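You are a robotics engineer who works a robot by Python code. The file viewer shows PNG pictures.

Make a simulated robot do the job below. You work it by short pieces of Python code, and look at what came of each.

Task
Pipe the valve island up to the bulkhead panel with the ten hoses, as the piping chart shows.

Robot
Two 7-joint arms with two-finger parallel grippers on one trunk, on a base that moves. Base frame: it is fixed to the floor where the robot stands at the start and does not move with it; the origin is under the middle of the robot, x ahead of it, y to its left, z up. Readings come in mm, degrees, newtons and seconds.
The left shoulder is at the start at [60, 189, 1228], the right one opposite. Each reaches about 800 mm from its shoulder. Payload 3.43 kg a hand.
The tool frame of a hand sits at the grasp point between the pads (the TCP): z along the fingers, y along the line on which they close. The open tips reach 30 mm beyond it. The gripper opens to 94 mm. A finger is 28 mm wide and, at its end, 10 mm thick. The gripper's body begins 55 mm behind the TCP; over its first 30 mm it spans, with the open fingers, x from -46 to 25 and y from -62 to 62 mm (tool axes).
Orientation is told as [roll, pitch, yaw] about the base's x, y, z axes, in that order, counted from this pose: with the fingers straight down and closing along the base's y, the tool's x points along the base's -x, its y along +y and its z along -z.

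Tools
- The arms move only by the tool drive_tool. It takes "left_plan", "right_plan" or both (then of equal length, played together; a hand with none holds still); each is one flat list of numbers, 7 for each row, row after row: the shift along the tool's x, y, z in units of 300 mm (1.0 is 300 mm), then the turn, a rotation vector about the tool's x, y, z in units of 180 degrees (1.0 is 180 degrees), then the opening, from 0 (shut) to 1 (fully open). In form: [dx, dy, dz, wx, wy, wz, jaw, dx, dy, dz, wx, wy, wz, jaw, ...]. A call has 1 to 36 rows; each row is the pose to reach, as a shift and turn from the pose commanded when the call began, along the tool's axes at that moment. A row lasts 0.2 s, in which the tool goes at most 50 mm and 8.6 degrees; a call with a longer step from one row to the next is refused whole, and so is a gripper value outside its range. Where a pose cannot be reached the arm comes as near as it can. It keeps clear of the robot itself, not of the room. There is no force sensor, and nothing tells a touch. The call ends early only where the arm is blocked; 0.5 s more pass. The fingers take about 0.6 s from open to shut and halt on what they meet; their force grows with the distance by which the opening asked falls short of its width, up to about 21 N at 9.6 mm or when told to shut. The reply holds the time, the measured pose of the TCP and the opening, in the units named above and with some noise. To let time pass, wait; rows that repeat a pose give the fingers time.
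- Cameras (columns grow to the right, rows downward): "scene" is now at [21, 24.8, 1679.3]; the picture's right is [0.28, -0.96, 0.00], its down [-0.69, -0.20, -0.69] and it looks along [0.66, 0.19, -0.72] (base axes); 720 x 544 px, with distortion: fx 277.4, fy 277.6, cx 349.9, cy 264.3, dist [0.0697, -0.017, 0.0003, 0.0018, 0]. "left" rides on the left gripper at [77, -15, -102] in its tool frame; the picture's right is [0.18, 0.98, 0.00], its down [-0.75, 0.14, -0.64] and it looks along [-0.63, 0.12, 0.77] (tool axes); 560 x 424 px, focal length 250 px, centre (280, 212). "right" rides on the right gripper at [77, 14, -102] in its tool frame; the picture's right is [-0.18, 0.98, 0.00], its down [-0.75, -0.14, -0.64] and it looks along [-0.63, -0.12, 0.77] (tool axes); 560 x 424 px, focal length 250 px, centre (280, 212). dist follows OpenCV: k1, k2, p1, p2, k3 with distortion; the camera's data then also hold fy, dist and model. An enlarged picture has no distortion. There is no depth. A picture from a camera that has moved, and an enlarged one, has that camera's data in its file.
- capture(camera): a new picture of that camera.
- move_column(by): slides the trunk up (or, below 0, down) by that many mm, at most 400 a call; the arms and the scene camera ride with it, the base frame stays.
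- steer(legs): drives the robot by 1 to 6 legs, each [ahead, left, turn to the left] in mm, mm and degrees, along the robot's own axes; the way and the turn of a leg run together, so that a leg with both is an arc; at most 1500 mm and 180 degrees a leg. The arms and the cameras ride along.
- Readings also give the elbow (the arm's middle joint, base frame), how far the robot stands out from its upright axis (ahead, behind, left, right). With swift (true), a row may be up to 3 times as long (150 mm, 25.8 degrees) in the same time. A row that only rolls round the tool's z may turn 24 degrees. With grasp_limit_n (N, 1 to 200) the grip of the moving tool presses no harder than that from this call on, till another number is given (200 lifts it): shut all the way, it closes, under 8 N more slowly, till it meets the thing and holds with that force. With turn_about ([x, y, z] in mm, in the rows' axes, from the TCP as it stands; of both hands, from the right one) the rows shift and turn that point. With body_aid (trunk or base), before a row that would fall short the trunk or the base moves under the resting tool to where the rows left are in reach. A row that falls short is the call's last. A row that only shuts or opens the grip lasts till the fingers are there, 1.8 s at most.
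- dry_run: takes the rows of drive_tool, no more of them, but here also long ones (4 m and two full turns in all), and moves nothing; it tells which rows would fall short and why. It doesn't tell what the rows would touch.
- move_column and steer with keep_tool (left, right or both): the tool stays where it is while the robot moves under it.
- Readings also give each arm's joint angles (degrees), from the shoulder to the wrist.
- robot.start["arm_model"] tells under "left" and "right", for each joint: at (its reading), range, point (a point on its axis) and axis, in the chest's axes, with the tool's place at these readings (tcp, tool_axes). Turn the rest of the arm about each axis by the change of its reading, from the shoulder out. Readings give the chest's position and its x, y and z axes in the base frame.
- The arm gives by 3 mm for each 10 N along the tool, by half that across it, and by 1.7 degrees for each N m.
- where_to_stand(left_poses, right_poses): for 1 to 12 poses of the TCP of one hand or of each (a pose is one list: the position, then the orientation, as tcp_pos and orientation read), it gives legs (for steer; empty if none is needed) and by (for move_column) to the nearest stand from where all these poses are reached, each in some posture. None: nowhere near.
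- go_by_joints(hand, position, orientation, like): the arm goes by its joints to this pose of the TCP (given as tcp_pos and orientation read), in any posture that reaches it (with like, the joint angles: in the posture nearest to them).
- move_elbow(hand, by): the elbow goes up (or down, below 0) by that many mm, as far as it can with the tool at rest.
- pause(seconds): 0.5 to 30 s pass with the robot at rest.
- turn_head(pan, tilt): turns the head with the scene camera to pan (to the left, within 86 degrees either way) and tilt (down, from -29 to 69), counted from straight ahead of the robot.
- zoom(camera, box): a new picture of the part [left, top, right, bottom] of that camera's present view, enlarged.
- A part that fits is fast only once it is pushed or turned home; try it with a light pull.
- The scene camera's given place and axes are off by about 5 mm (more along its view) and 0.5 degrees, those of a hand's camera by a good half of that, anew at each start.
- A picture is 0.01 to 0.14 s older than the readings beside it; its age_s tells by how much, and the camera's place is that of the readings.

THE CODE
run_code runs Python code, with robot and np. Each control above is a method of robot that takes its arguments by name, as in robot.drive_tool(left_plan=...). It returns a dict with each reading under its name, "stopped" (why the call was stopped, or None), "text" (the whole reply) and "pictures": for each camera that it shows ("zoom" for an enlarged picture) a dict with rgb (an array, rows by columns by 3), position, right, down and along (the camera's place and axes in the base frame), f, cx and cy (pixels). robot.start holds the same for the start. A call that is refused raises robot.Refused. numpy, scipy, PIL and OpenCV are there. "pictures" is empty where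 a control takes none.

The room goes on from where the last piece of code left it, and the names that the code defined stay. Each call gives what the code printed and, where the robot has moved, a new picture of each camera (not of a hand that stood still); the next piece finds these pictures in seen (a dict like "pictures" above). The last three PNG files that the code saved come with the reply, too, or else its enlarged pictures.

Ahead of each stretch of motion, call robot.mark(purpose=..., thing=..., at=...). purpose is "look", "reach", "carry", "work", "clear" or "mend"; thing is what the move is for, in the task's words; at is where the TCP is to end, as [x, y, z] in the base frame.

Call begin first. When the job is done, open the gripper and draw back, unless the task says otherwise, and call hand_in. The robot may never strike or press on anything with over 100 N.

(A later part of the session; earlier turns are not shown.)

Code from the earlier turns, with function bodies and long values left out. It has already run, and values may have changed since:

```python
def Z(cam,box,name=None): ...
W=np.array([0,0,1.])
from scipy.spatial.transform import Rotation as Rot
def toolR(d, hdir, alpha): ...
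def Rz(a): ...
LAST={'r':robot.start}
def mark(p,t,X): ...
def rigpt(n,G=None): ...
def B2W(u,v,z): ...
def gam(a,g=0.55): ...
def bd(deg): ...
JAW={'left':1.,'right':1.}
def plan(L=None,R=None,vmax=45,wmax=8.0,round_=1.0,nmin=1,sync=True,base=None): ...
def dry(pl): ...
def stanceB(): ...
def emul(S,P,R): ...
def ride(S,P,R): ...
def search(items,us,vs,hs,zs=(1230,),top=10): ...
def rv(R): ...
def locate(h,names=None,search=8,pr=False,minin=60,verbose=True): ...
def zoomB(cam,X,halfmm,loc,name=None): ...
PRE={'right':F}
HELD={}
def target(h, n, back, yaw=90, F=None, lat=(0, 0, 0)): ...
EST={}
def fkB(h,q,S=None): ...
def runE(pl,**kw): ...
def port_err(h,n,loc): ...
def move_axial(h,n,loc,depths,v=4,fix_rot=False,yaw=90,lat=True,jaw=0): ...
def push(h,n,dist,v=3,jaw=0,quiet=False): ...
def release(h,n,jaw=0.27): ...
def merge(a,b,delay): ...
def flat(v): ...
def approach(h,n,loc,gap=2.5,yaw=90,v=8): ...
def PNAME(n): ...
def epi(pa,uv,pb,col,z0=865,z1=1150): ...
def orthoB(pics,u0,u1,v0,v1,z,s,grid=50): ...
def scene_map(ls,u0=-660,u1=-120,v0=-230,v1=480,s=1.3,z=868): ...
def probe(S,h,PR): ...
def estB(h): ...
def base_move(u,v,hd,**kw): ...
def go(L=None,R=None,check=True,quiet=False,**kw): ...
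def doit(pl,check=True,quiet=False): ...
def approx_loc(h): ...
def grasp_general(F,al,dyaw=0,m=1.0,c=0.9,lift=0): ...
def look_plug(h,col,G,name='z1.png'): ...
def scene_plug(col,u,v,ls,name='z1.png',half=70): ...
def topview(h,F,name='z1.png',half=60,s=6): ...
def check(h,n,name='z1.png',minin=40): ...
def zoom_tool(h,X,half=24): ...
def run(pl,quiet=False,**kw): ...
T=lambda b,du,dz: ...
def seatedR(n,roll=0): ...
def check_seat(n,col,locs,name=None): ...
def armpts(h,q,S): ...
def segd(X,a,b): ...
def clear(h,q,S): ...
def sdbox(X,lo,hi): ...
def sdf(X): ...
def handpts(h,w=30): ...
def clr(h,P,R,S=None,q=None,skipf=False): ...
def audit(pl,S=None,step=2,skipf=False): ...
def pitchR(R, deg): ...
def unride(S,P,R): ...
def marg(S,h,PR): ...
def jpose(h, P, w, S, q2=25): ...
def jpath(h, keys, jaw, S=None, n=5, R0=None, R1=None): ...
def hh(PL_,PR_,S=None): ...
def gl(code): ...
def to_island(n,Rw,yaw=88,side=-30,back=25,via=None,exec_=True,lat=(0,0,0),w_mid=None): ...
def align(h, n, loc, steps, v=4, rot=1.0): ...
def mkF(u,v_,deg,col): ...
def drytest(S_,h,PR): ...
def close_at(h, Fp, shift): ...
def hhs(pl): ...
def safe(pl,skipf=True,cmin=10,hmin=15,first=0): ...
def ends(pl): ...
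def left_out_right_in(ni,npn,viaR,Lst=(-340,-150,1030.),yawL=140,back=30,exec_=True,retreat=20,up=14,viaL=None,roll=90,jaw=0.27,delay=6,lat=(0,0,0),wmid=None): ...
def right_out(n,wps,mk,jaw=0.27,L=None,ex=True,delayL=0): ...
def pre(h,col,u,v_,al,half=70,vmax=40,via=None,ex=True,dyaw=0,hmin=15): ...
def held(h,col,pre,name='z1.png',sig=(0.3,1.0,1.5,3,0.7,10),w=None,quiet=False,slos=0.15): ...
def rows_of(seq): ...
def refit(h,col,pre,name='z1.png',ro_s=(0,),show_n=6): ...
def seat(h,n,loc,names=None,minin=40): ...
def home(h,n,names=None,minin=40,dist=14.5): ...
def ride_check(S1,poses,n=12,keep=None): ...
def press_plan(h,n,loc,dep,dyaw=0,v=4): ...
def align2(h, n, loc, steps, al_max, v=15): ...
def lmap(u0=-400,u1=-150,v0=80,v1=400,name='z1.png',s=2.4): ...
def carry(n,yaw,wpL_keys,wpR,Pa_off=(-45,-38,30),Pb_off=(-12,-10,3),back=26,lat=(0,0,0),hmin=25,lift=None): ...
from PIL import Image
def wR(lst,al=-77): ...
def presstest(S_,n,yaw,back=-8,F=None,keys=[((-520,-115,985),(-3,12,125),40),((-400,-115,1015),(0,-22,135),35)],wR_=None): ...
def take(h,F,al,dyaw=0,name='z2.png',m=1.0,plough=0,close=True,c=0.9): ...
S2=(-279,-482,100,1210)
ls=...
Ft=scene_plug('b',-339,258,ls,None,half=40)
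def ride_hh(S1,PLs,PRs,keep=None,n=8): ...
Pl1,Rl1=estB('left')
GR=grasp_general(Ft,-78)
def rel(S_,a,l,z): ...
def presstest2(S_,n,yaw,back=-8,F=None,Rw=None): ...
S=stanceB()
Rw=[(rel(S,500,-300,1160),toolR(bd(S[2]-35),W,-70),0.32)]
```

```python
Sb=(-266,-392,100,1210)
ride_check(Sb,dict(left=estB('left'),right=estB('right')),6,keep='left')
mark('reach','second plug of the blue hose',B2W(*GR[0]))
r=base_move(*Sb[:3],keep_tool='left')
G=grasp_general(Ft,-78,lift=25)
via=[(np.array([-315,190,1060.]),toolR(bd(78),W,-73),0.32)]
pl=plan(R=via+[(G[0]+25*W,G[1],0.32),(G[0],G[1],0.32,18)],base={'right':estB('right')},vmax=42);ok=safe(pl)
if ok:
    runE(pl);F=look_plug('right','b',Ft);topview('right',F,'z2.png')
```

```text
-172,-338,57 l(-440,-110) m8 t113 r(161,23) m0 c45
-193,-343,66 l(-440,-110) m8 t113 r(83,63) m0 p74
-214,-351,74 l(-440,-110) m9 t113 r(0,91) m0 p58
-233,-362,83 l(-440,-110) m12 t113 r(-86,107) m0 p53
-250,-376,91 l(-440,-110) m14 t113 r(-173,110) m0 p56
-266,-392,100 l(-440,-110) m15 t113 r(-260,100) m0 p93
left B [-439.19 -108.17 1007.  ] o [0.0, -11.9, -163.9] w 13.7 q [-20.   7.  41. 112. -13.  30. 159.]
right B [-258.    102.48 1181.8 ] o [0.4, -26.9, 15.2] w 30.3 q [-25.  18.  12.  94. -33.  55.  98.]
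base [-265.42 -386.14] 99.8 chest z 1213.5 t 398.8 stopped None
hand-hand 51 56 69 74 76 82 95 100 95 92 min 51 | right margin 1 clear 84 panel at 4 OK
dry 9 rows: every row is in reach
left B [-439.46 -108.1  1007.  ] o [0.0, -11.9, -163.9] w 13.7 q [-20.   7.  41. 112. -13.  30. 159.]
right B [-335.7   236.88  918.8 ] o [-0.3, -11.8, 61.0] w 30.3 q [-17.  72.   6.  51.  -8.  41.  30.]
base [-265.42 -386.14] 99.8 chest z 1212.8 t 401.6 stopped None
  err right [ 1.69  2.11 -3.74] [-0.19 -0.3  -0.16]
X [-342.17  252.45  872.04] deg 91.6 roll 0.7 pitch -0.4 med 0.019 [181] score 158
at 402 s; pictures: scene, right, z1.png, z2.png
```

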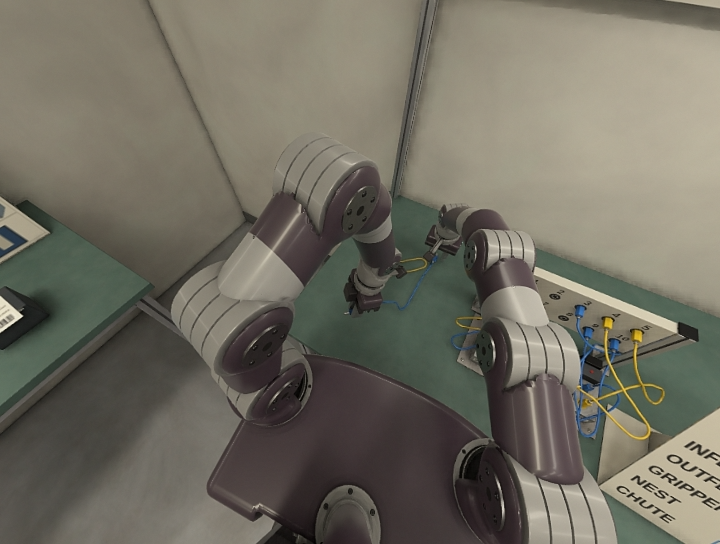

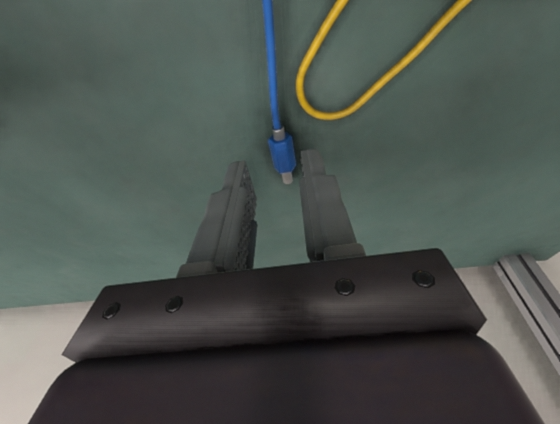

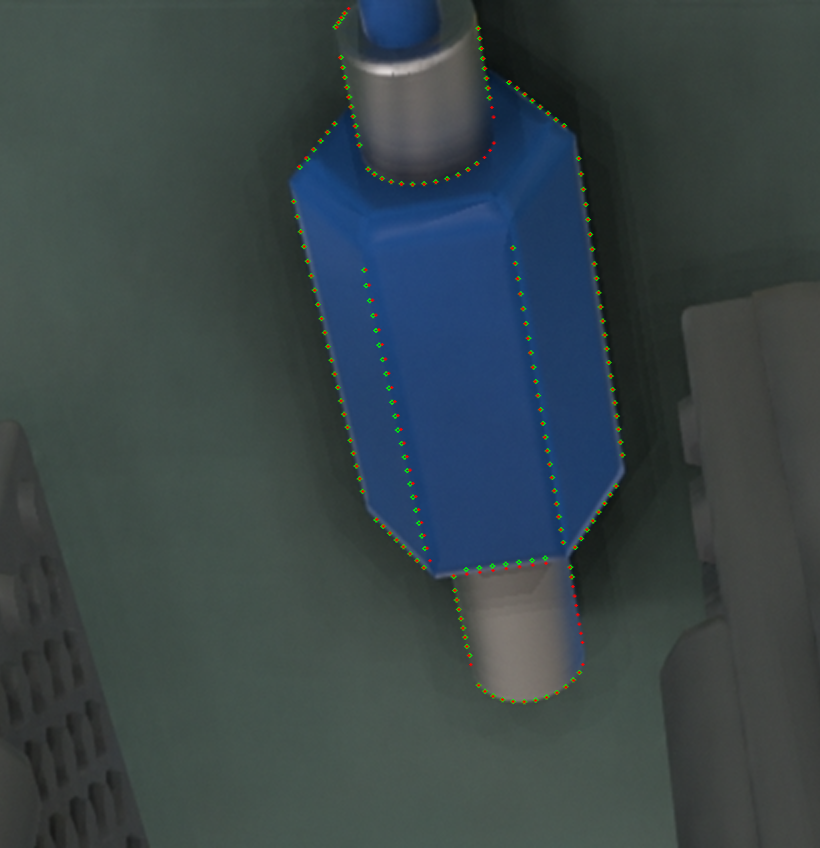

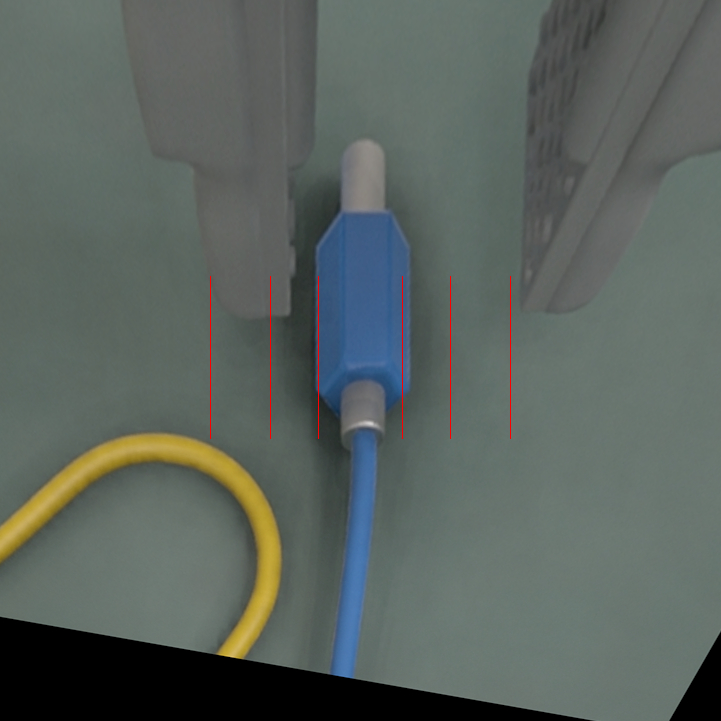

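```python
JAW['right']=0.25
take('right',F,-78,c=0.5,m=1.3)
Z('right',[200,90,380,226],'z1.png');
```

```text
dry 2 rows: every row is in reach
inhand right dx [ 1.14  0.31 -0.04  0.17 -0.   -0.47] X [-15.28   1.14  30.03] tip [-29.94   1.12  33.19] alpha -77.9 med 0.013 n 150 score 137
left B [-439.46 -108.1  1007.  ] o [0.0, -11.9, -163.9] w 13.7 q [-20.   7.  41. 112. -13.  30. 159.]
right B [-339.02  233.68  894.8 ] o [-0.2, -11.7, 60.2] w 13.6 q [-17.  76.   6.  48.  -8.  40.  31.]
base [-265.42 -386.14] 99.8 chest z 1212.8 t 403.0 stopped None
held right dx [  0.02   0.11   0.07  -0.35  -0.38 -28.85] X [-15.37   0.02  29.94] tip [-30.05  -0.08  33.  ] alpha -78.2 med 0.012 n 90 score 80 corner margin 1.33
at 403 s; pictures: scene, right, z2.png, z1.png
```

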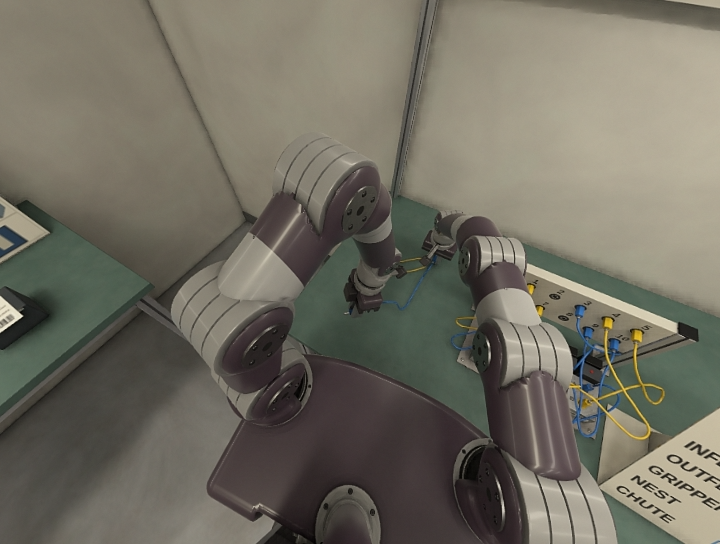

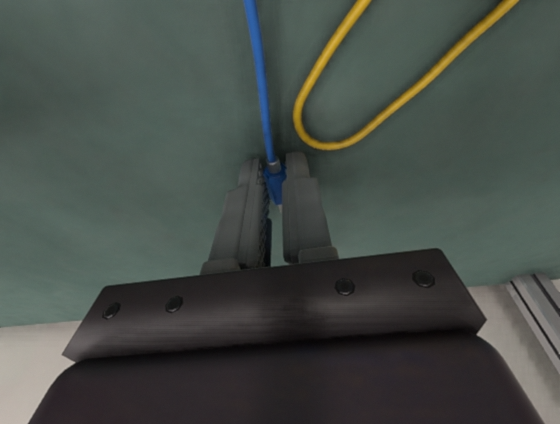

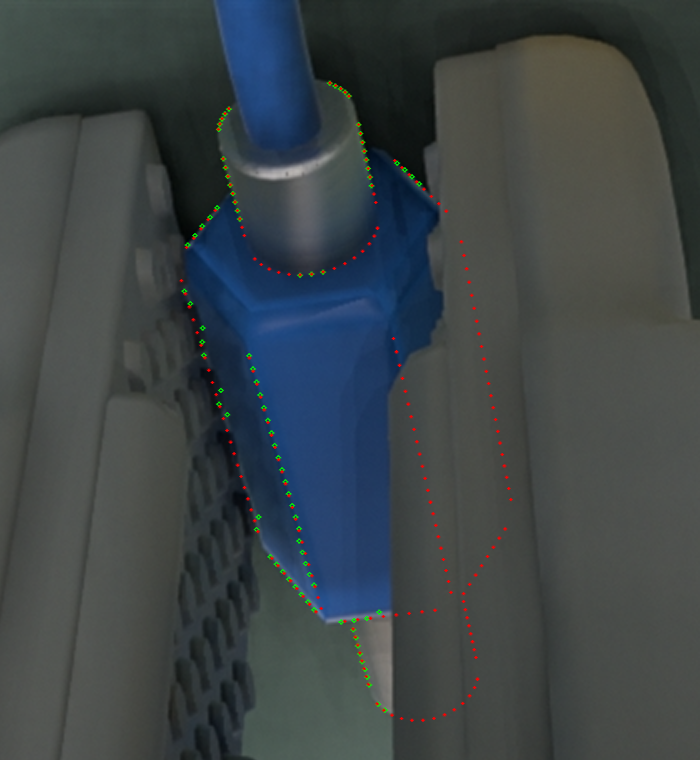

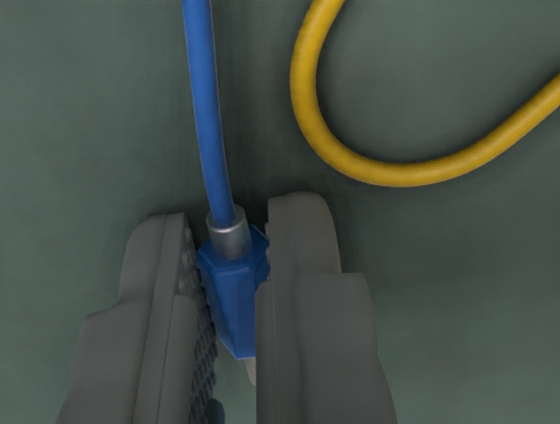

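```python
Pr0,Rr0=estB('right')
mark('carry','blue hose to valve port A1',B2W(*target('left','A1',26,yaw=84)[0]))
pl=plan(R=[(Pr0+np.array([2,-3,25]),Rr0,0,16),(Pr0+np.array([22,-14,85]),Rz(-4)@Rr0,0,32)],base={'right':(Pr0,Rr0)})
if safe(pl):
    runE(pl,quiet=True);r=base_move(*S2[:3])
    HELD['left']=held('left','b',PRE['left'],name=None);HELD['right']=held('right','b',PRE['right'],name=None)
    Pr0,Rr0=estB('right')
    wpR=[(np.array([-285,110,1085.]),toolR(bd(80),W,-76),0,40),(np.array([-190,70,1150.]),toolR(bd(72),W,-74),0,40),(np.array([-25,75,1152.]),toolR(bd(68),W,-75),0,36)]
    for yaw in(84,80):
        pl,ok=carry('A1',yaw,[((-425,-140,1010),(-3,12,145),22),((-345,-115,1012),(0,-22,140),28)],wpR,Pa_off=(-12,-85,22),Pb_off=(8,-42,1),back=22,lat=(8,-22,0));print(ok)
    for i,(a,b) in enumerate(zip(pl['left'],pl['right'])): print(i,a[0].round(),b[0].round(),int(hh(a[:2],b[:2])))
```

```text
hand-hand 87 88 93 102 107 min 87 | right margin 15 clear 83 table at 0 OK
dry 4 rows: every row is in reach
left B [-454.99 -202.05 1006.9 ] o [-0.1, -11.9, -163.7] w 13.7 q [-20.   7.  41. 112. -13.  30. 159.]
right B [-333.74  125.6   980.  ] o [-0.1, -11.4, 56.5] w 13.6 q [-16.  59.   9.  62.  -8.  41.  34.]
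base [-278.05 -482.54] 99.7 chest z 1214.7 t 406.4 stopped None
held left dx [-0.02 -0.03 -0.07  0.01 -0.15 29.57] X [-15.54  -0.02  30.18] tip [-30.22  -0.06  33.23] alpha -78.2 med 0.010 n 94 score 81 corner margin 1.54
held right dx [  0.04   0.02   0.14  -0.06  -0.32 -28.82] X [-15.43   0.04  30.04] tip [-30.09  -0.05  33.18] alpha -77.9 med 0.021 n 88 score 69 corner margin 1.40
hand-hand 109 86 71 70 75 82 91 100 111 124 139 157 162 168 176 179 175 169 164 159 154 150 min 70 | left margin 14 clear 46 island at 21 | right margin 13 clear 66 panel at 3 OK
dry 21 rows: left hand would fall short: row 11, 12, 13, 14, 15, 16, 17, 18 (row 11: the arm would meet the robot's body; short by 9.0 mm and 3.0 degrees; another posture of the arm reaches the last pose; with body_aid the robot looks for a place from which the rows are in reach)
ends [332. 269. 244. 233. 233. 237. 231. 216. 202. 193. 186.]
False
hand-hand 109 85 70 70 75 82 90 99 110 124 140 160 166 174 180 176 170 165 160 155 152 min 70 | left margin 12 clear 44 island at 20 | right margin 13 clear 66 panel at 3 OK
dry 20 rows: left hand would fall short: row 11, 12, 13, 14, 15, 16, 17 (row 11: the arm would meet the robot's body; short by 14.0 mm and 5.0 degrees; another posture of the arm reaches the last pose; with body_aid the robot looks for a place from which the rows are in reach)
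ends [332. 266. 241. 229. 228. 231. 226. 211. 198. 189. 183.]
False
0 [-454. -203. 1009.] [-333.  125.  982.] 109
1 [-440. -172. 1009.] [-317.  120. 1016.] 85
2 [-423. -146. 1010.] [-301.  115. 1051.] 70
3 [-402. -133. 1011.] [-282.  108. 1082.] 70
4 [-377. -125. 1011.] [-255.   97. 1105.] 75
5 [-351. -118. 1011.] [-226.   85. 1126.] 82
6 [-321. -113. 1008.] [-195.   75. 1143.] 90
7 [-286. -110. 1003.] [-162.   71. 1150.] 99
8 [-252. -107.  997.] [-128.   72. 1151.] 110
9 [-220. -104.  992.] [ -94.   73. 1151.] 124
10 [-190. -102.  988.] [ -59.   74. 1152.] 140
11 [-166. -100.  984.] [ -25.   75. 1152.] 160
12 [-148.  -98.  981.] [ -25.   75. 1152.] 166
13 [-131.  -97.  978.] [ -25.   75. 1152.] 174
14 [-115.  -92.  974.] [ -25.   75. 1152.] 180
15 [-105.  -78.  967.] [ -25.   75. 1152.] 176
16 [-97. -60. 959.] [ -25.   75. 1152.] 170
17 [-94. -45. 954.] [ -25.   75. 1152.] 165
18 [-96. -33. 954.] [ -25.   75. 1152.] 160
19 [-98. -22. 954.] [ -25.   75. 1152.] 155
20 [-101.  -10.  953.] [ -25.   75. 1152.] 152
at 406 s; pictures: scene, right, left, 3369_zoom.png, 3370_zoom.png
```

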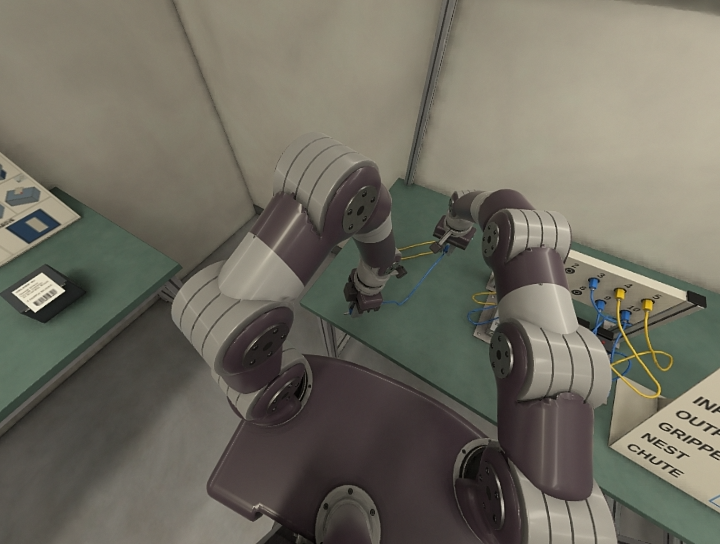

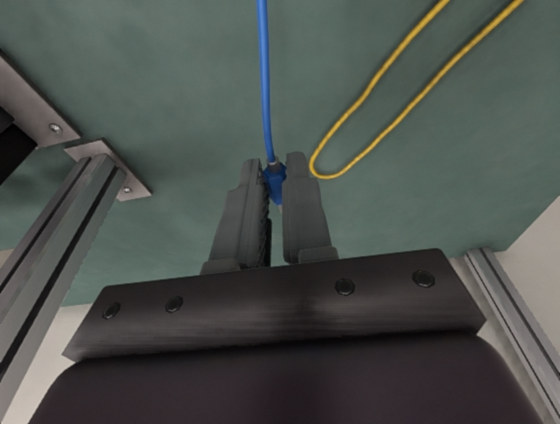

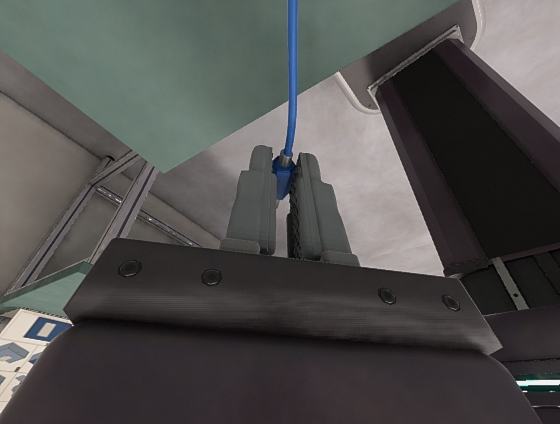

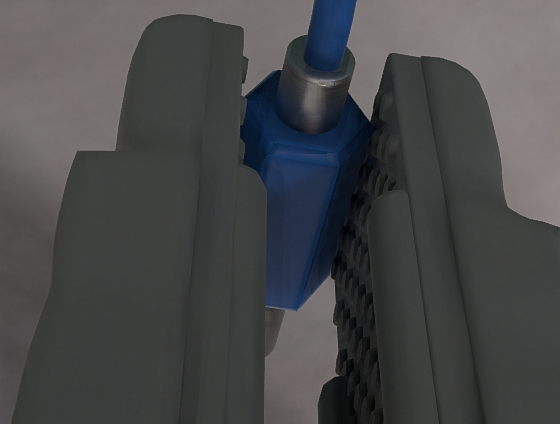

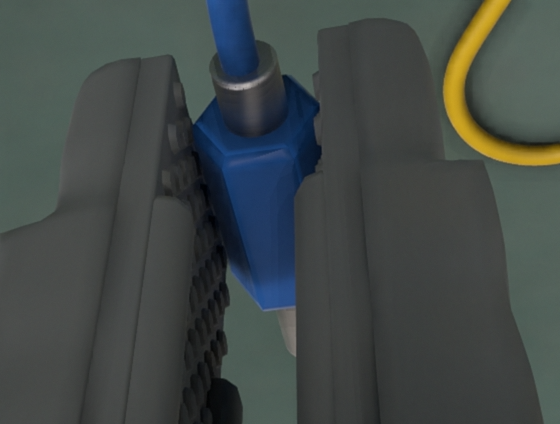

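```python
wpR=[(np.array([-285,110,1090.]),toolR(bd(80),W,-76),0,45),(np.array([-190,70,1152.]),toolR(bd(72),W,-74),0,45),(np.array([20,70,1155.]),toolR(bd(66),W,-75),0,42)]
for yaw,Pa_off in((82,(-40,-46,40)),(80,(-45,-40,45)),(78,(-45,-40,45))):
    pl,ok=carry('A1',yaw,[((-440,-140,1040),(-3,12,145),22),((-370,-105,1060),(0,-22,140),28)],wpR,Pa_off=Pa_off,Pb_off=(0,-22,3),back=22,lat=(8,-22,0));print(ok)
    if ok: break
for i,(a,b) in enumerate(zip(pl['left'],pl['right'])): print(i,a[0].round(),b[0].round(),int(hh(a[:2],b[:2])),(a[1]@HELD['left']['R'][:,2]).round(2))
```

```text
hand-hand 109 92 80 77 79 85 94 104 117 132 149 171 169 172 175 175 173 172 169 166 min 77 | left margin 12 clear 45 island at 19 | right margin 12 clear 67 panel at 2 OK
dry 19 rows: every row is in reach
ends [332. 275. 247. 237. 243. 254. 246. 223. 211. 207.]
dry 21 rows: every row is in reach
True
0 [-454. -203. 1009.] [-333.  125.  982.] 109 [-0.68 -0.74  0.  ]
1 [-448. -175. 1023.] [-316.  119. 1020.] 92 [-0.68 -0.72 -0.14]
2 [-440. -150. 1035.] [-299.  114. 1059.] 80 [-0.69 -0.68 -0.26]
3 [-426. -133. 1044.] [-276.  106. 1091.] 77 [-0.71 -0.6  -0.37]
4 [-406. -123. 1050.] [-246.   93. 1116.] 79 [-0.73 -0.51 -0.46]
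5 [-385. -113. 1056.] [-212.   80. 1137.] 85 [-0.75 -0.4  -0.53]
6 [-360. -104. 1055.] [-176.   72. 1150.] 94 [-0.73 -0.34 -0.6 ]
7 [-329.  -96. 1048.] [-138.   70. 1153.] 104 [-0.68 -0.34 -0.66]
8 [-296.  -89. 1039.] [ -98.   70. 1153.] 117 [-0.61 -0.34 -0.72]
9 [-264.  -83. 1029.] [ -59.   70. 1154.] 132 [-0.54 -0.32 -0.78]
10 [-233.  -76. 1020.] [ -19.   70. 1154.] 149 [-0.46 -0.28 -0.84]
11 [-204.  -70. 1012.] [  20.   70. 1155.] 171 [-0.36 -0.23 -0.9 ]
12 [-182.  -65. 1006.] [  20.   70. 1155.] 169 [-0.26 -0.17 -0.95]
13 [-164.  -61. 1000.] [  20.   70. 1155.] 172 [-0.15 -0.11 -0.98]
14 [-147.  -57.  994.] [  20.   70. 1155.] 175 [-0.05 -0.04 -1.  ]
15 [-131.  -51.  985.] [  20.   70. 1155.] 175 [-0. -0. -1.]
16 [-116.  -42.  971.] [  20.   70. 1155.] 173 [ 0. -0. -1.]
17 [-104.  -33.  960.] [  20.   70. 1155.] 172 [ 0. -0. -1.]
18 [-100.  -22.  955.] [  20.   70. 1155.] 169 [ 0.  0. -1.]
19 [-100.  -10.  953.] [  20.   70. 1155.] 166 [-0.  0. -1.]
at 406 s; pictures: scene
```

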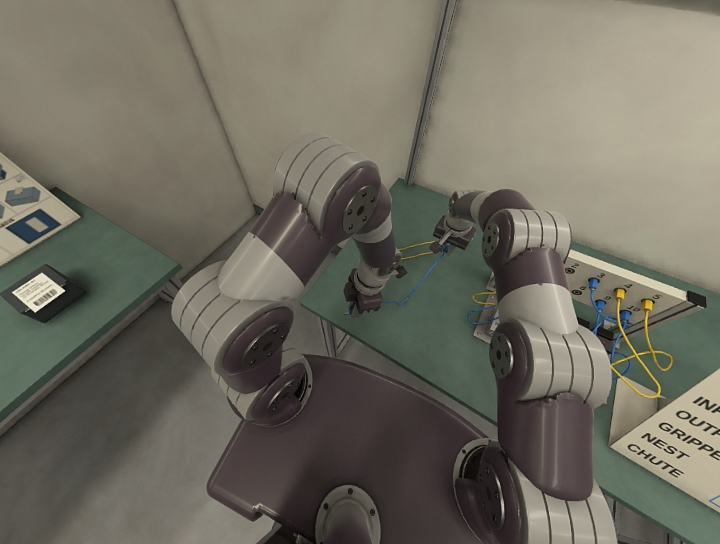

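```python
mark('carry','blue hose to valve port A1',B2W(*pl['left'][-1][0]));runE(pl);l=check('left','A1')
ls=locate('scene',minin=40,verbose=False);pB=zoomB('scene',np.array([-110,30,990.]),130,ls,'z2.png');
pL=zoomB('left',np.array([-104,30,950.]),55,l,'z3.png');
```

```text
left B [-98.61 -11.82 951.4 ] o [0.6, 78.4, -129.0] w 13.7 q [-65.  59.  45.  52.  53. -63. 161.]
right B [  20.83   71.39 1152.6 ] o [0.3, -15.3, 34.6] w 13.6 q [24. 22. 12. 90. -4. 41. 13.]
base [-278.1  -482.45] 99.7 chest z 1214.0 t 411.3 stopped None
  err left [ 1.1  -1.7  -1.96] [ 0.16  0.01 -0.19]
  err right [ 0.83  1.39 -2.4 ] [0.39 0.14 0.08]
held left dx [-0.09 -0.2  -0.13 -0.77 -0.39 27.5 ] X [-15.44  -0.09  30.33] tip [-30.17  -0.2   33.19] alpha -79.0 med 0.023 n 94 score 72 corner margin 1.48
left ['P6', 'P7', 'A3', 'B3', 'P8', 'A4', 'B4', 'P9', 'A5', 'B5', 'P10'] rms 0.004 TCP [-97.42 -12.13 953.31] | -reading [ 1.19 -0.3   1.91] [ 0.08 -0.07 -0.63] | -camgiven [ 2.52 -1.35  0.71] [-0.16 -0.12 -0.49]
port A1 tip lateral [ 10.56 -23.92   0.  ] depth -7.13 tilt [-0.49  0.29  0.  ]
at 411 s; pictures: scene, right, left, z1.png, z2.png, z3.png
```

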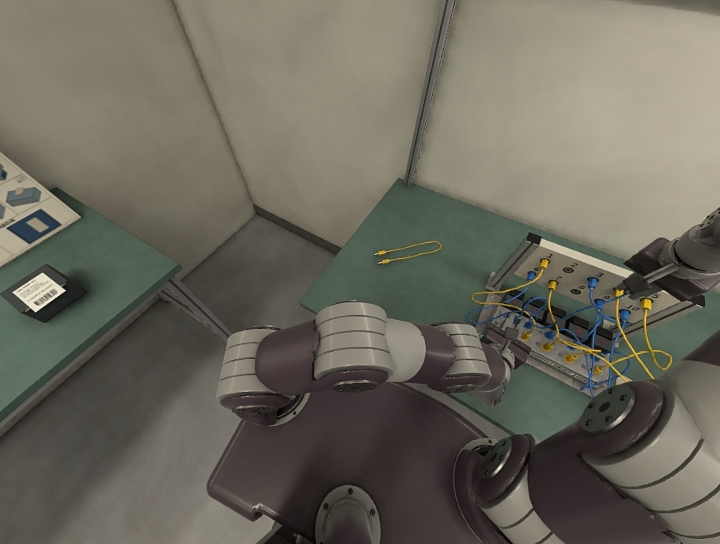

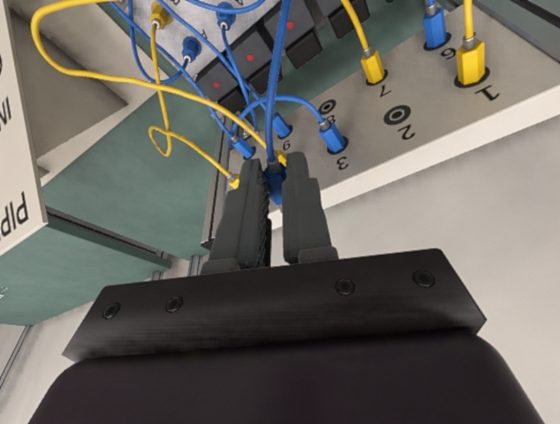

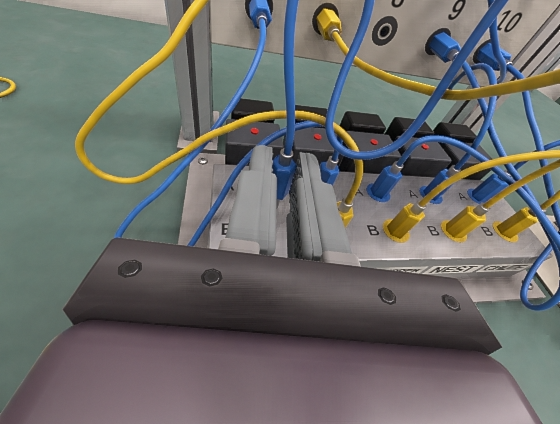

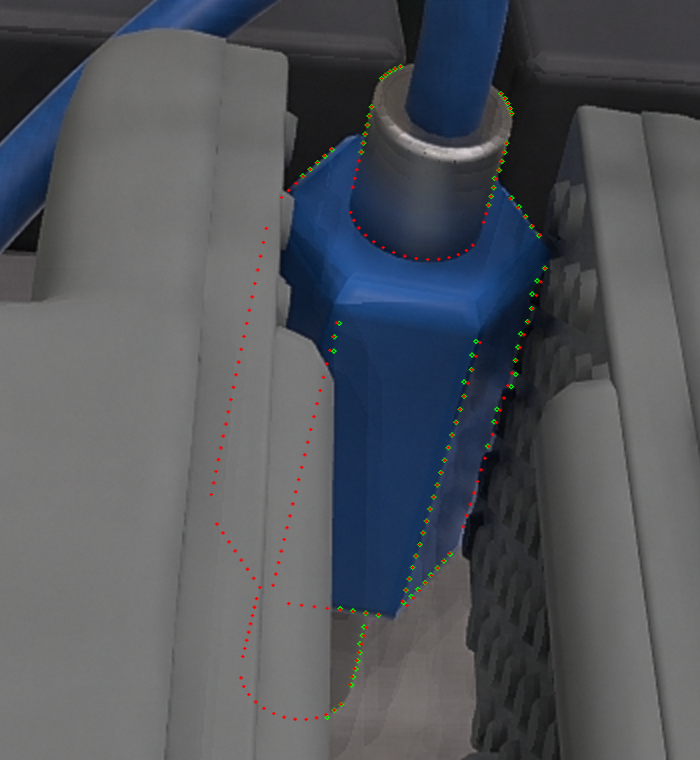

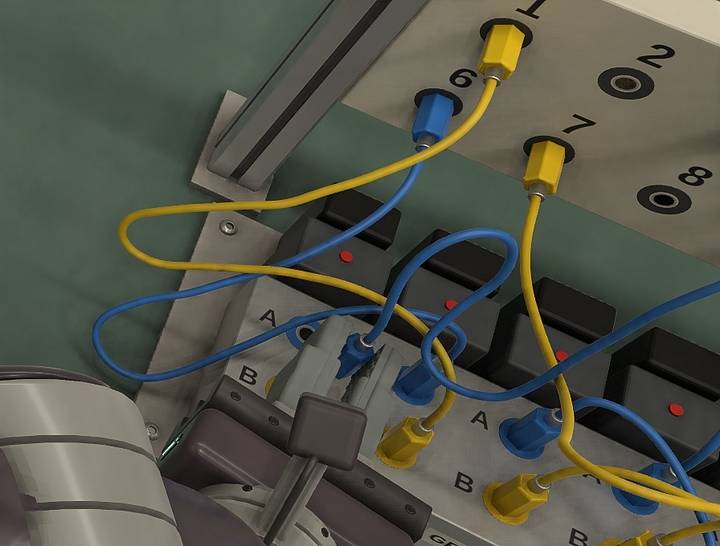

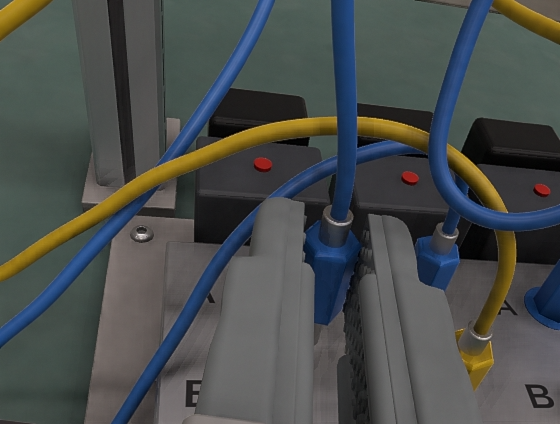

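```python
F=HELD['left'];tip=l['P']+l['Rt']@F['tip'];Rn=Rot.from_rotvec(np.cross(l['Rt']@F['R'][:,2],-W)).as_matrix()@l['Rt']
def Ptip(x): return rigpt('A1')+np.array(x,float)-Rn@F['tip']
pl=plan(L=[(Ptip((8,-4,6)),Rn,0,12),(Ptip((0,0,5)),Rn,0,6)],base={'left':(l['P'],l['Rt'])},round_=0.5)
if safe(pl,cmin=3):
    runE(pl,quiet=True);l=check('left','A1');pL=zoomB('left',np.array([-104,38,940.]),45,l,'z3.png')
    ls=locate('scene',minin=40,verbose=False);pB=zoomB('scene',np.array([-110,30,940.]),60,ls,'z2.png')
```

```text
hand-hand 167 166 165 166 168 min 165 | left margin 12 clear 25 island at 4 OK
dry 4 rows: every row is in reach
held left dx [  0.    -0.24  -0.2   -0.41  -0.13 -30.04] X [-15.36   0.    30.36] tip [-30.07  -0.03  33.31] alpha -78.7 med 0.021 n 83 score 65 corner margin 1.41
left ['A1', 'P6', 'P7', 'A3', 'B3', 'P8', 'A4', 'B4', 'P9', 'B5', 'P10'] rms 0.007 TCP [-108.38   11.04  950.99] | -reading [ 0.72 -0.85  2.19] [ 0.1  -0.08 -0.75] | -camgiven [-0.07 -1.85  1.42] [-0.03 -0.04 -0.55]
port A1 tip lateral [-0.04 -0.54  0.  ] depth -4.99 tilt [ 0.   -0.31  0.  ]
at 412 s; pictures: scene, left, z1.png, z3.png, z2.png
```

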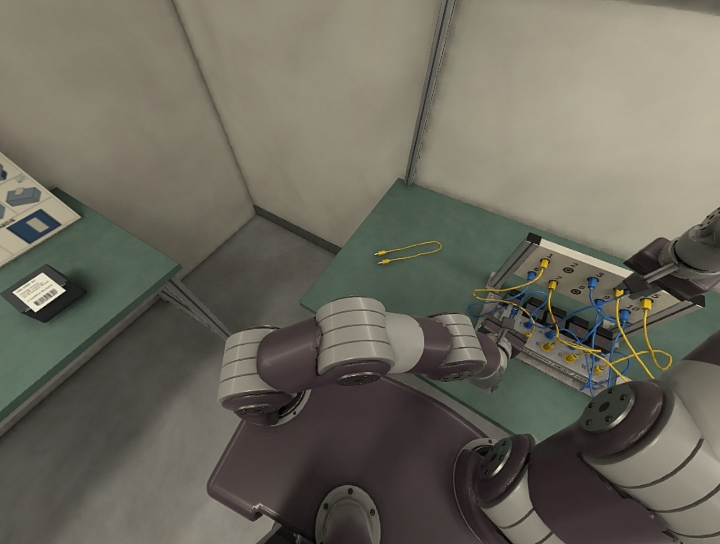

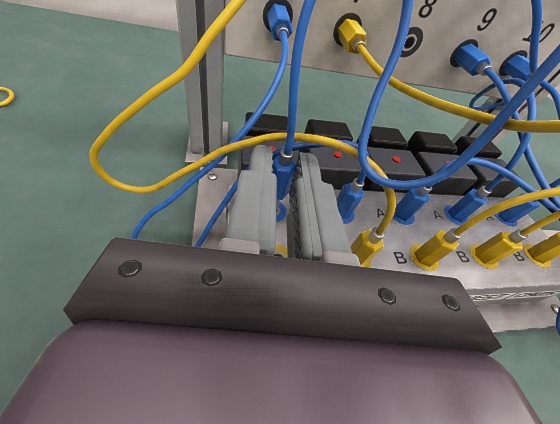

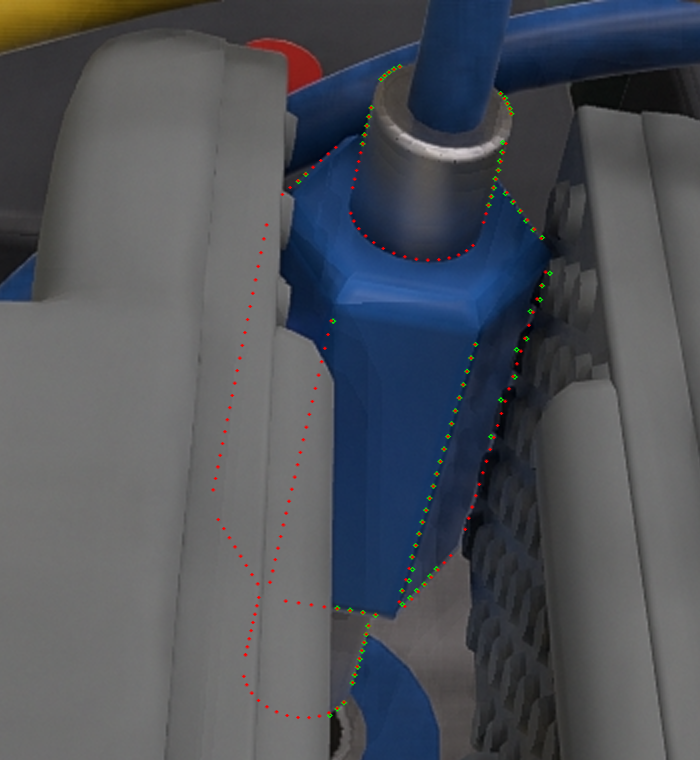

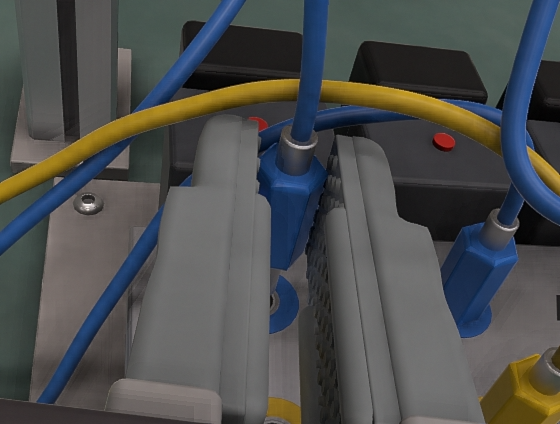

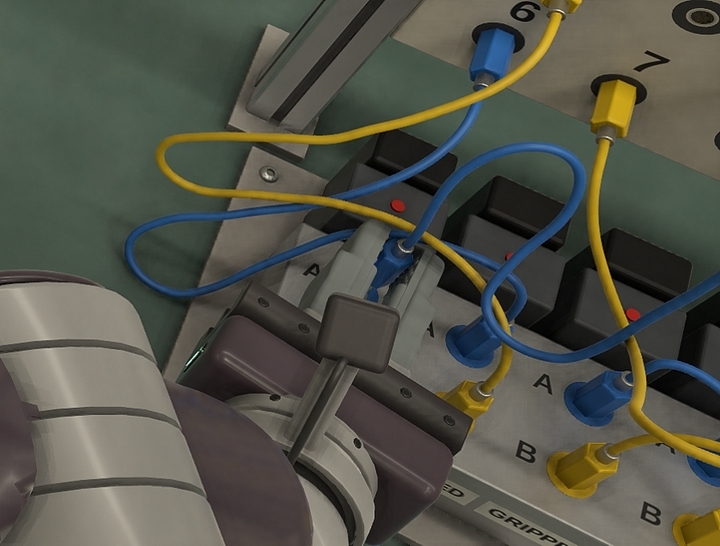

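```python
if 'every row' in dry(move_axial('left','A1',l,[-1.5,7,22],v=3.5))['text']:
    l,ok=seat('left','A1',l);print(ok)
    pL=zoomB('left',np.array([-104,38,930.]),45,l,'z3.png')
```

```text
dry 8 rows: every row is in reach
held left dx [ -0.    -0.26  -0.32  -0.02  -0.11 -29.98] X [-15.25  -0.    30.35] tip [-29.94  -0.03  33.4 ] alpha -78.3 med 0.023 n 93 score 68 corner margin 1.29
left ['A2', 'B2', 'P7', 'B3', 'P8', 'A4', 'B4', 'P9', 'A5', 'P10'] rms 0.010 TCP [-108.     12.16  940.24] | -reading [ 0.11 -0.21  1.64] [ 0.25 -0.11 -0.63] | -camgiven [ 1.77 -2.44  1.67] [ 0.02 -0.13 -0.5 ]
port A1 tip lateral [0.34 0.93 0.  ] depth 5.49 tilt [ 0.73 -0.45  0.  ]
port A1 tip lateral [0.34 0.93 0.  ] depth 5.49 tilt [ 0.73 -0.45  0.  ]
held left dx [ -0.08  -0.3   -0.35   0.16  -0.25 -30.35] X [-15.2   -0.08  30.39] tip [-29.88  -0.14  33.48] alpha -78.1 med 0.020 n 86 score 67 corner margin 1.26
left ['A2', 'B2', 'B3', 'P8', 'A4', 'B4', 'P9', 'A5', 'P10'] rms 0.005 TCP [-108.03   12.01  929.7 ] | -reading [ 0.44 -0.96  2.7 ] [ 0.19 -0.11 -0.61] | -camgiven [ 1.64 -1.05  0.3 ] [-0.03 -0.13 -0.52]
port A1 tip lateral [0.3  1.21 0.  ] depth 15.72 tilt [ 1.46 -0.5   0.  ]
port A1 tip lateral [0.3  1.21 0.  ] depth 15.72 tilt [ 1.46 -0.5   0.  ]
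held left dx [ -0.06  -0.47  -0.49   1.01  -0.19 -30.53] X [-15.03  -0.06  30.53] tip [-29.66  -0.11  33.84] alpha -77.2 med 0.021 n 84 score 67 corner margin 1.12
left ['A2', 'B2', 'B3', 'P8', 'A4', 'B4', 'P9', 'P10'] rms 0.004 TCP [-108.06   12.73  931.03] | -reading [ 0.22 -1.64  1.63] [ 0.04 -0.07 -0.66] | -camgiven [ 0.75 -1.26 -0.38] [-0.05  0.06 -0.45]
port A1 tip lateral [0.28 1.42 0.  ] depth 14.94 tilt [ 0.87 -0.36  0.  ]
port A1 tip lateral [0.28 1.42 0.  ] depth 14.94 tilt [ 0.87 -0.36  0.  ]
left B [-108.28   14.38  929.4 ] o [1.7, 78.1, -128.0] w 13.7 q [-61.  64.  44.  48.  50. -61. 162.]
right B [  19.96   72.03 1152.4 ] o [0.3, -15.3, 34.6] w 13.6 q [24. 22. 12. 90. -4. 41. 13.]
base [-278.02 -482.4 ] 99.7 chest z 1213.9 t 415.8 stopped None
False
at 416 s; pictures: scene, left, z1.png, z3.png
```

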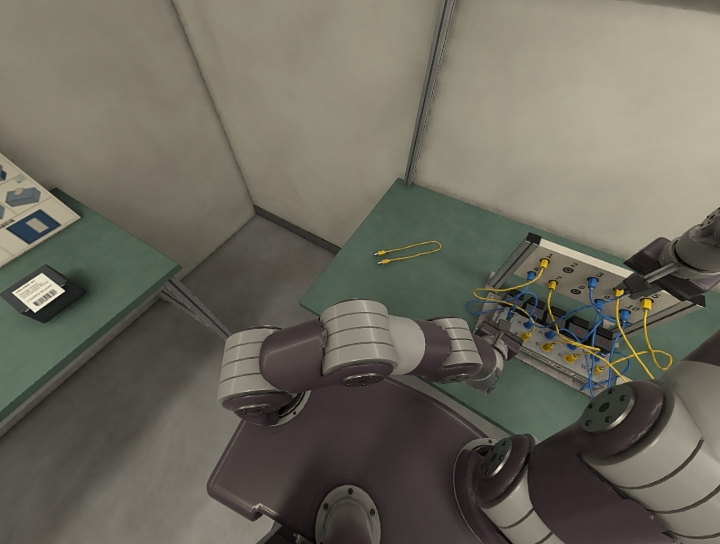

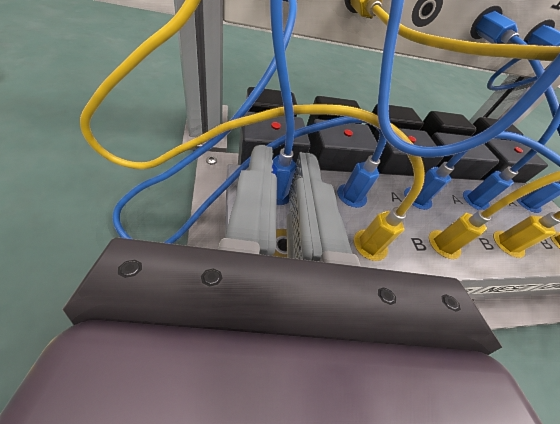

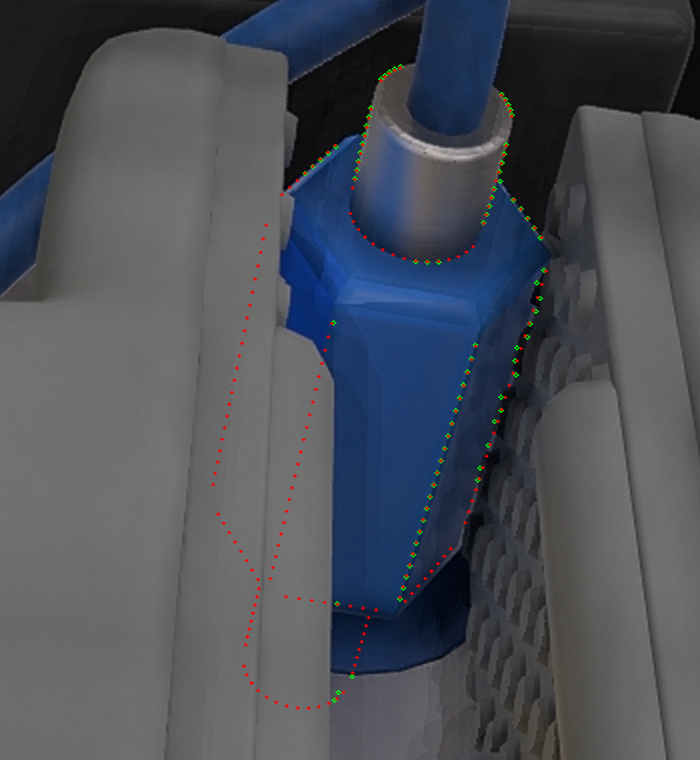

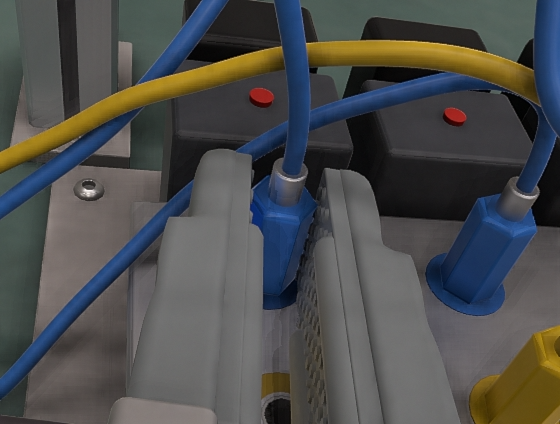

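```python
Fn=refit('left','b',PRE['left'],ro_s=(-30,),show_n=4)
HELD['left']=Fn;l=locate('left',minin=40);port_err('left','A1',l)
Image.fromarray(check_seat('A1','b',[('left',l)])).save('z2.png')
print('commanded',EST['left'][0],'actual',l['P'])
```

```text
[ -0.01   0.08  -0.88   0.91   0.05 -29.44] [-14.76  -0.01  29.91] n 81 score 70 med 0.010
[ -0.    -0.14  -0.8    1.16   0.04 -29.59] [-14.8   -0.    30.14] n 88 score 70 med 0.016
[ -0.04  -0.03  -0.79   0.87  -0.04 -29.74] [-14.84  -0.04  30.03] n 83 score 70 med 0.014
[ -0.04  -0.    -0.8    0.87  -0.04 -29.71] [-14.82  -0.04  30.01] n 82 score 69 med 0.014
tip [-29.4   0.   33.2] -77.3478499779181 corner margin 0.73
left ['A2', 'B2', 'B3', 'P8', 'A4', 'B4', 'P9', 'P10'] rms 0.004 TCP [-108.06   12.73  931.04] | -reading [ 0.22 -1.65  1.64] [ 0.04 -0.06 -0.66] | -camgiven [ 0.75 -1.27 -0.37] [-0.05  0.06 -0.45]
port A1 tip lateral [0.3  0.83 0.  ] depth 14.55 tilt [ 0.73 -0.58  0.  ]
A1 seat dx [-0.02  0.45 -0.59 -0.68 -0.44 39.02] n 97 score 72 med 0.010
commanded [-108.34   11.58  934.01] actual [-108.06   12.73  931.04]
at 416 s; pictures: z1.png, z2.png
```

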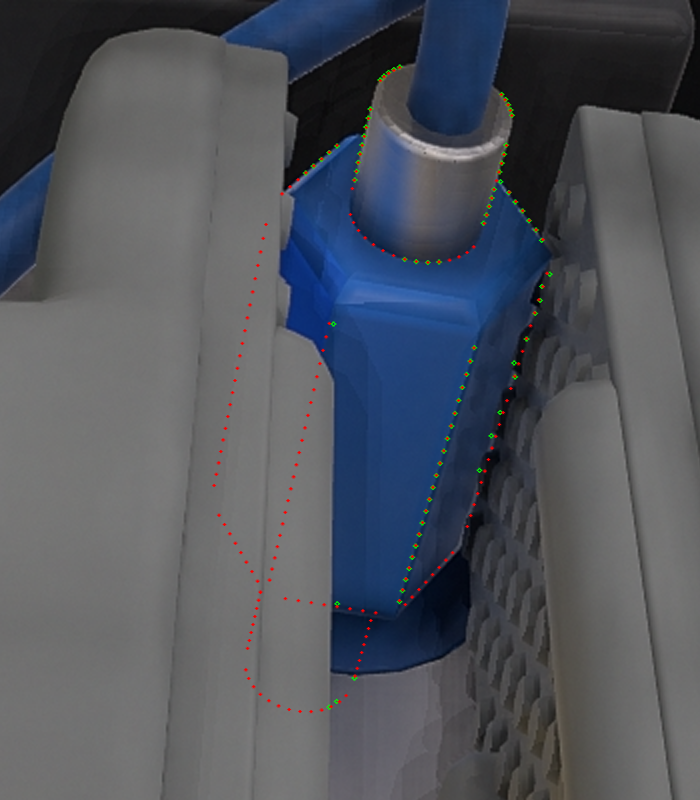

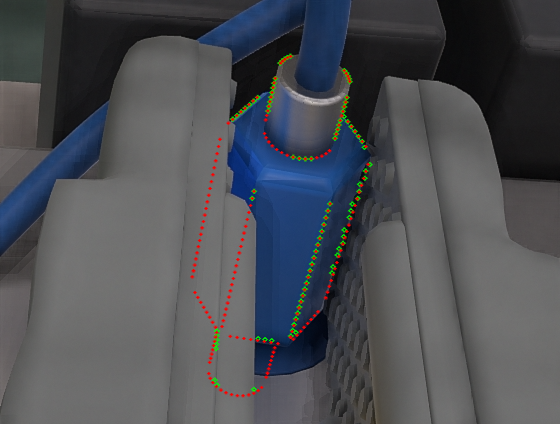

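```python
P_before=l['P'].copy();pa=zoomB('left',rigpt('A1')+np.array([0,0,10.]),16,l)
push('left','A1',-1.6,v=3,quiet=True);l=locate('left',minin=40);print('moved',l['P']-P_before,'commanded-actual',EST['left'][0]-l['P'])
pb=zoomB('left',rigpt('A1')+np.array([0,0,10.]),16,l)
Image.fromarray(np.hstack([gam(pa['rgb'],0.6),gam(pb['rgb'],0.6)])).save('z2.png')
check_seat('A1','b',[('left',l)]);
```

```text
left ['A2', 'B2', 'A3', 'B3', 'P8', 'A4', 'B4', 'P9', 'P10'] rms 0.004 TCP [-108.11   12.74  932.07] | -reading [ 0.55 -0.35  2.27] [ 0.15 -0.1  -0.6 ] | -camgiven [ 0.23 -2.64  2.23] [-0.09 -0.07 -0.48]
moved [-0.06  0.01  1.04] commanded-actual [-0.23 -1.16  3.53]
A1 seat dx [ 0.19  0.47 -1.53 -0.48 -0.02 37.9 ] n 93 score 71 med 0.025
at 416 s; pictures: scene, z2.png
```

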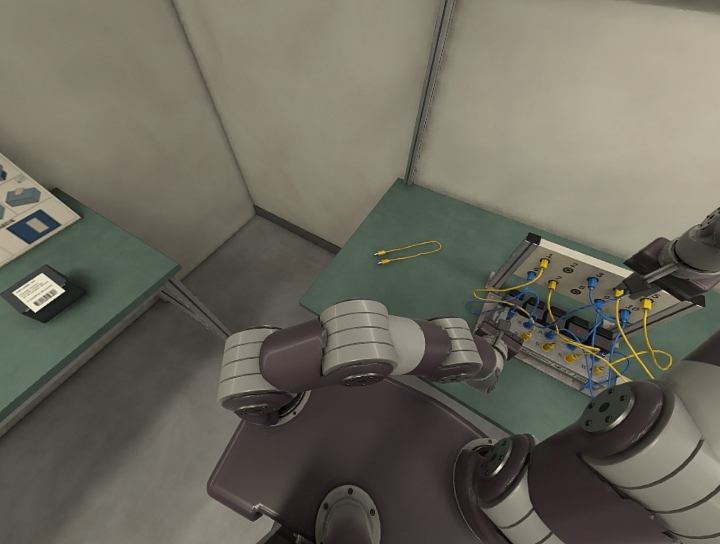

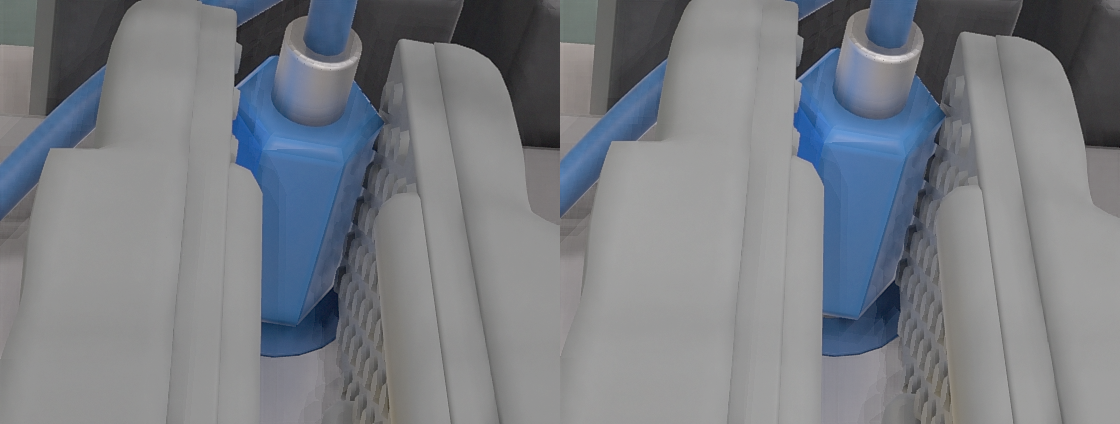

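```python
mark('mend','hose plug into port A1',B2W(*(l['P']-2.5*W)))
push('left','A1',12.3,v=4,quiet=True);l=locate('left',minin=40);print('pressed',l['P'],'commanded-actual',EST['left'][0]-l['P']);Pp_=l['P'].copy()
pa=zoomB('left',rigpt('A1')+np.array([0,0,10.]),16,l);check_seat('A1','b',[('left',l)])
push('left','A1',-8.6,v=5,quiet=True);l=locate('left',minin=40);print('pulled',l['P']-Pp_,'commanded-actual',EST['left'][0]-l['P'])
pb=zoomB('left',rigpt('A1')+np.array([0,0,10.]),16,l);check_seat('A1','b',[('left',l)])
Image.fromarray(np.hstack([gam(pa['rgb'],0.6),gam(pb['rgb'],0.6)])).save('z2.png')
```

```text
left ['A2', 'B2', 'B3', 'P8', 'A4', 'B4', 'P9', 'A5', 'P10'] rms 0.005 TCP [-108.08   12.03  929.68] | -reading [-0.03 -0.26  2.38] [-0.01 -0.07 -0.65] | -camgiven [ 1.09 -1.52  1.75] [-0.17 -0.09 -0.52]
pressed [-108.08   12.03  929.68] commanded-actual [-0.26 -0.45 -6.38]
A1 seat dx [ 0.02  0.13  0.16 -1.54 -0.72 38.92] n 90 score 71 med 0.008
left ['A2', 'B2', 'B3', 'P8', 'A4', 'B4', 'P9', 'A5', 'P10'] rms 0.004 TCP [-108.01   12.43  930.06] | -reading [-0.09 -0.41  2.26] [ 0.27 -0.1  -0.53] | -camgiven [ 0.42 -2.49  0.42] [ 0.05 -0.11 -0.48]
pulled [0.07 0.4  0.38] commanded-actual [-0.33 -0.85  1.85]
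A1 seat dx [-0.04  0.28  0.07 -1.24 -0.59 39.05] n 92 score 74 med 0.007
at 418 s; pictures: scene, z2.png
```

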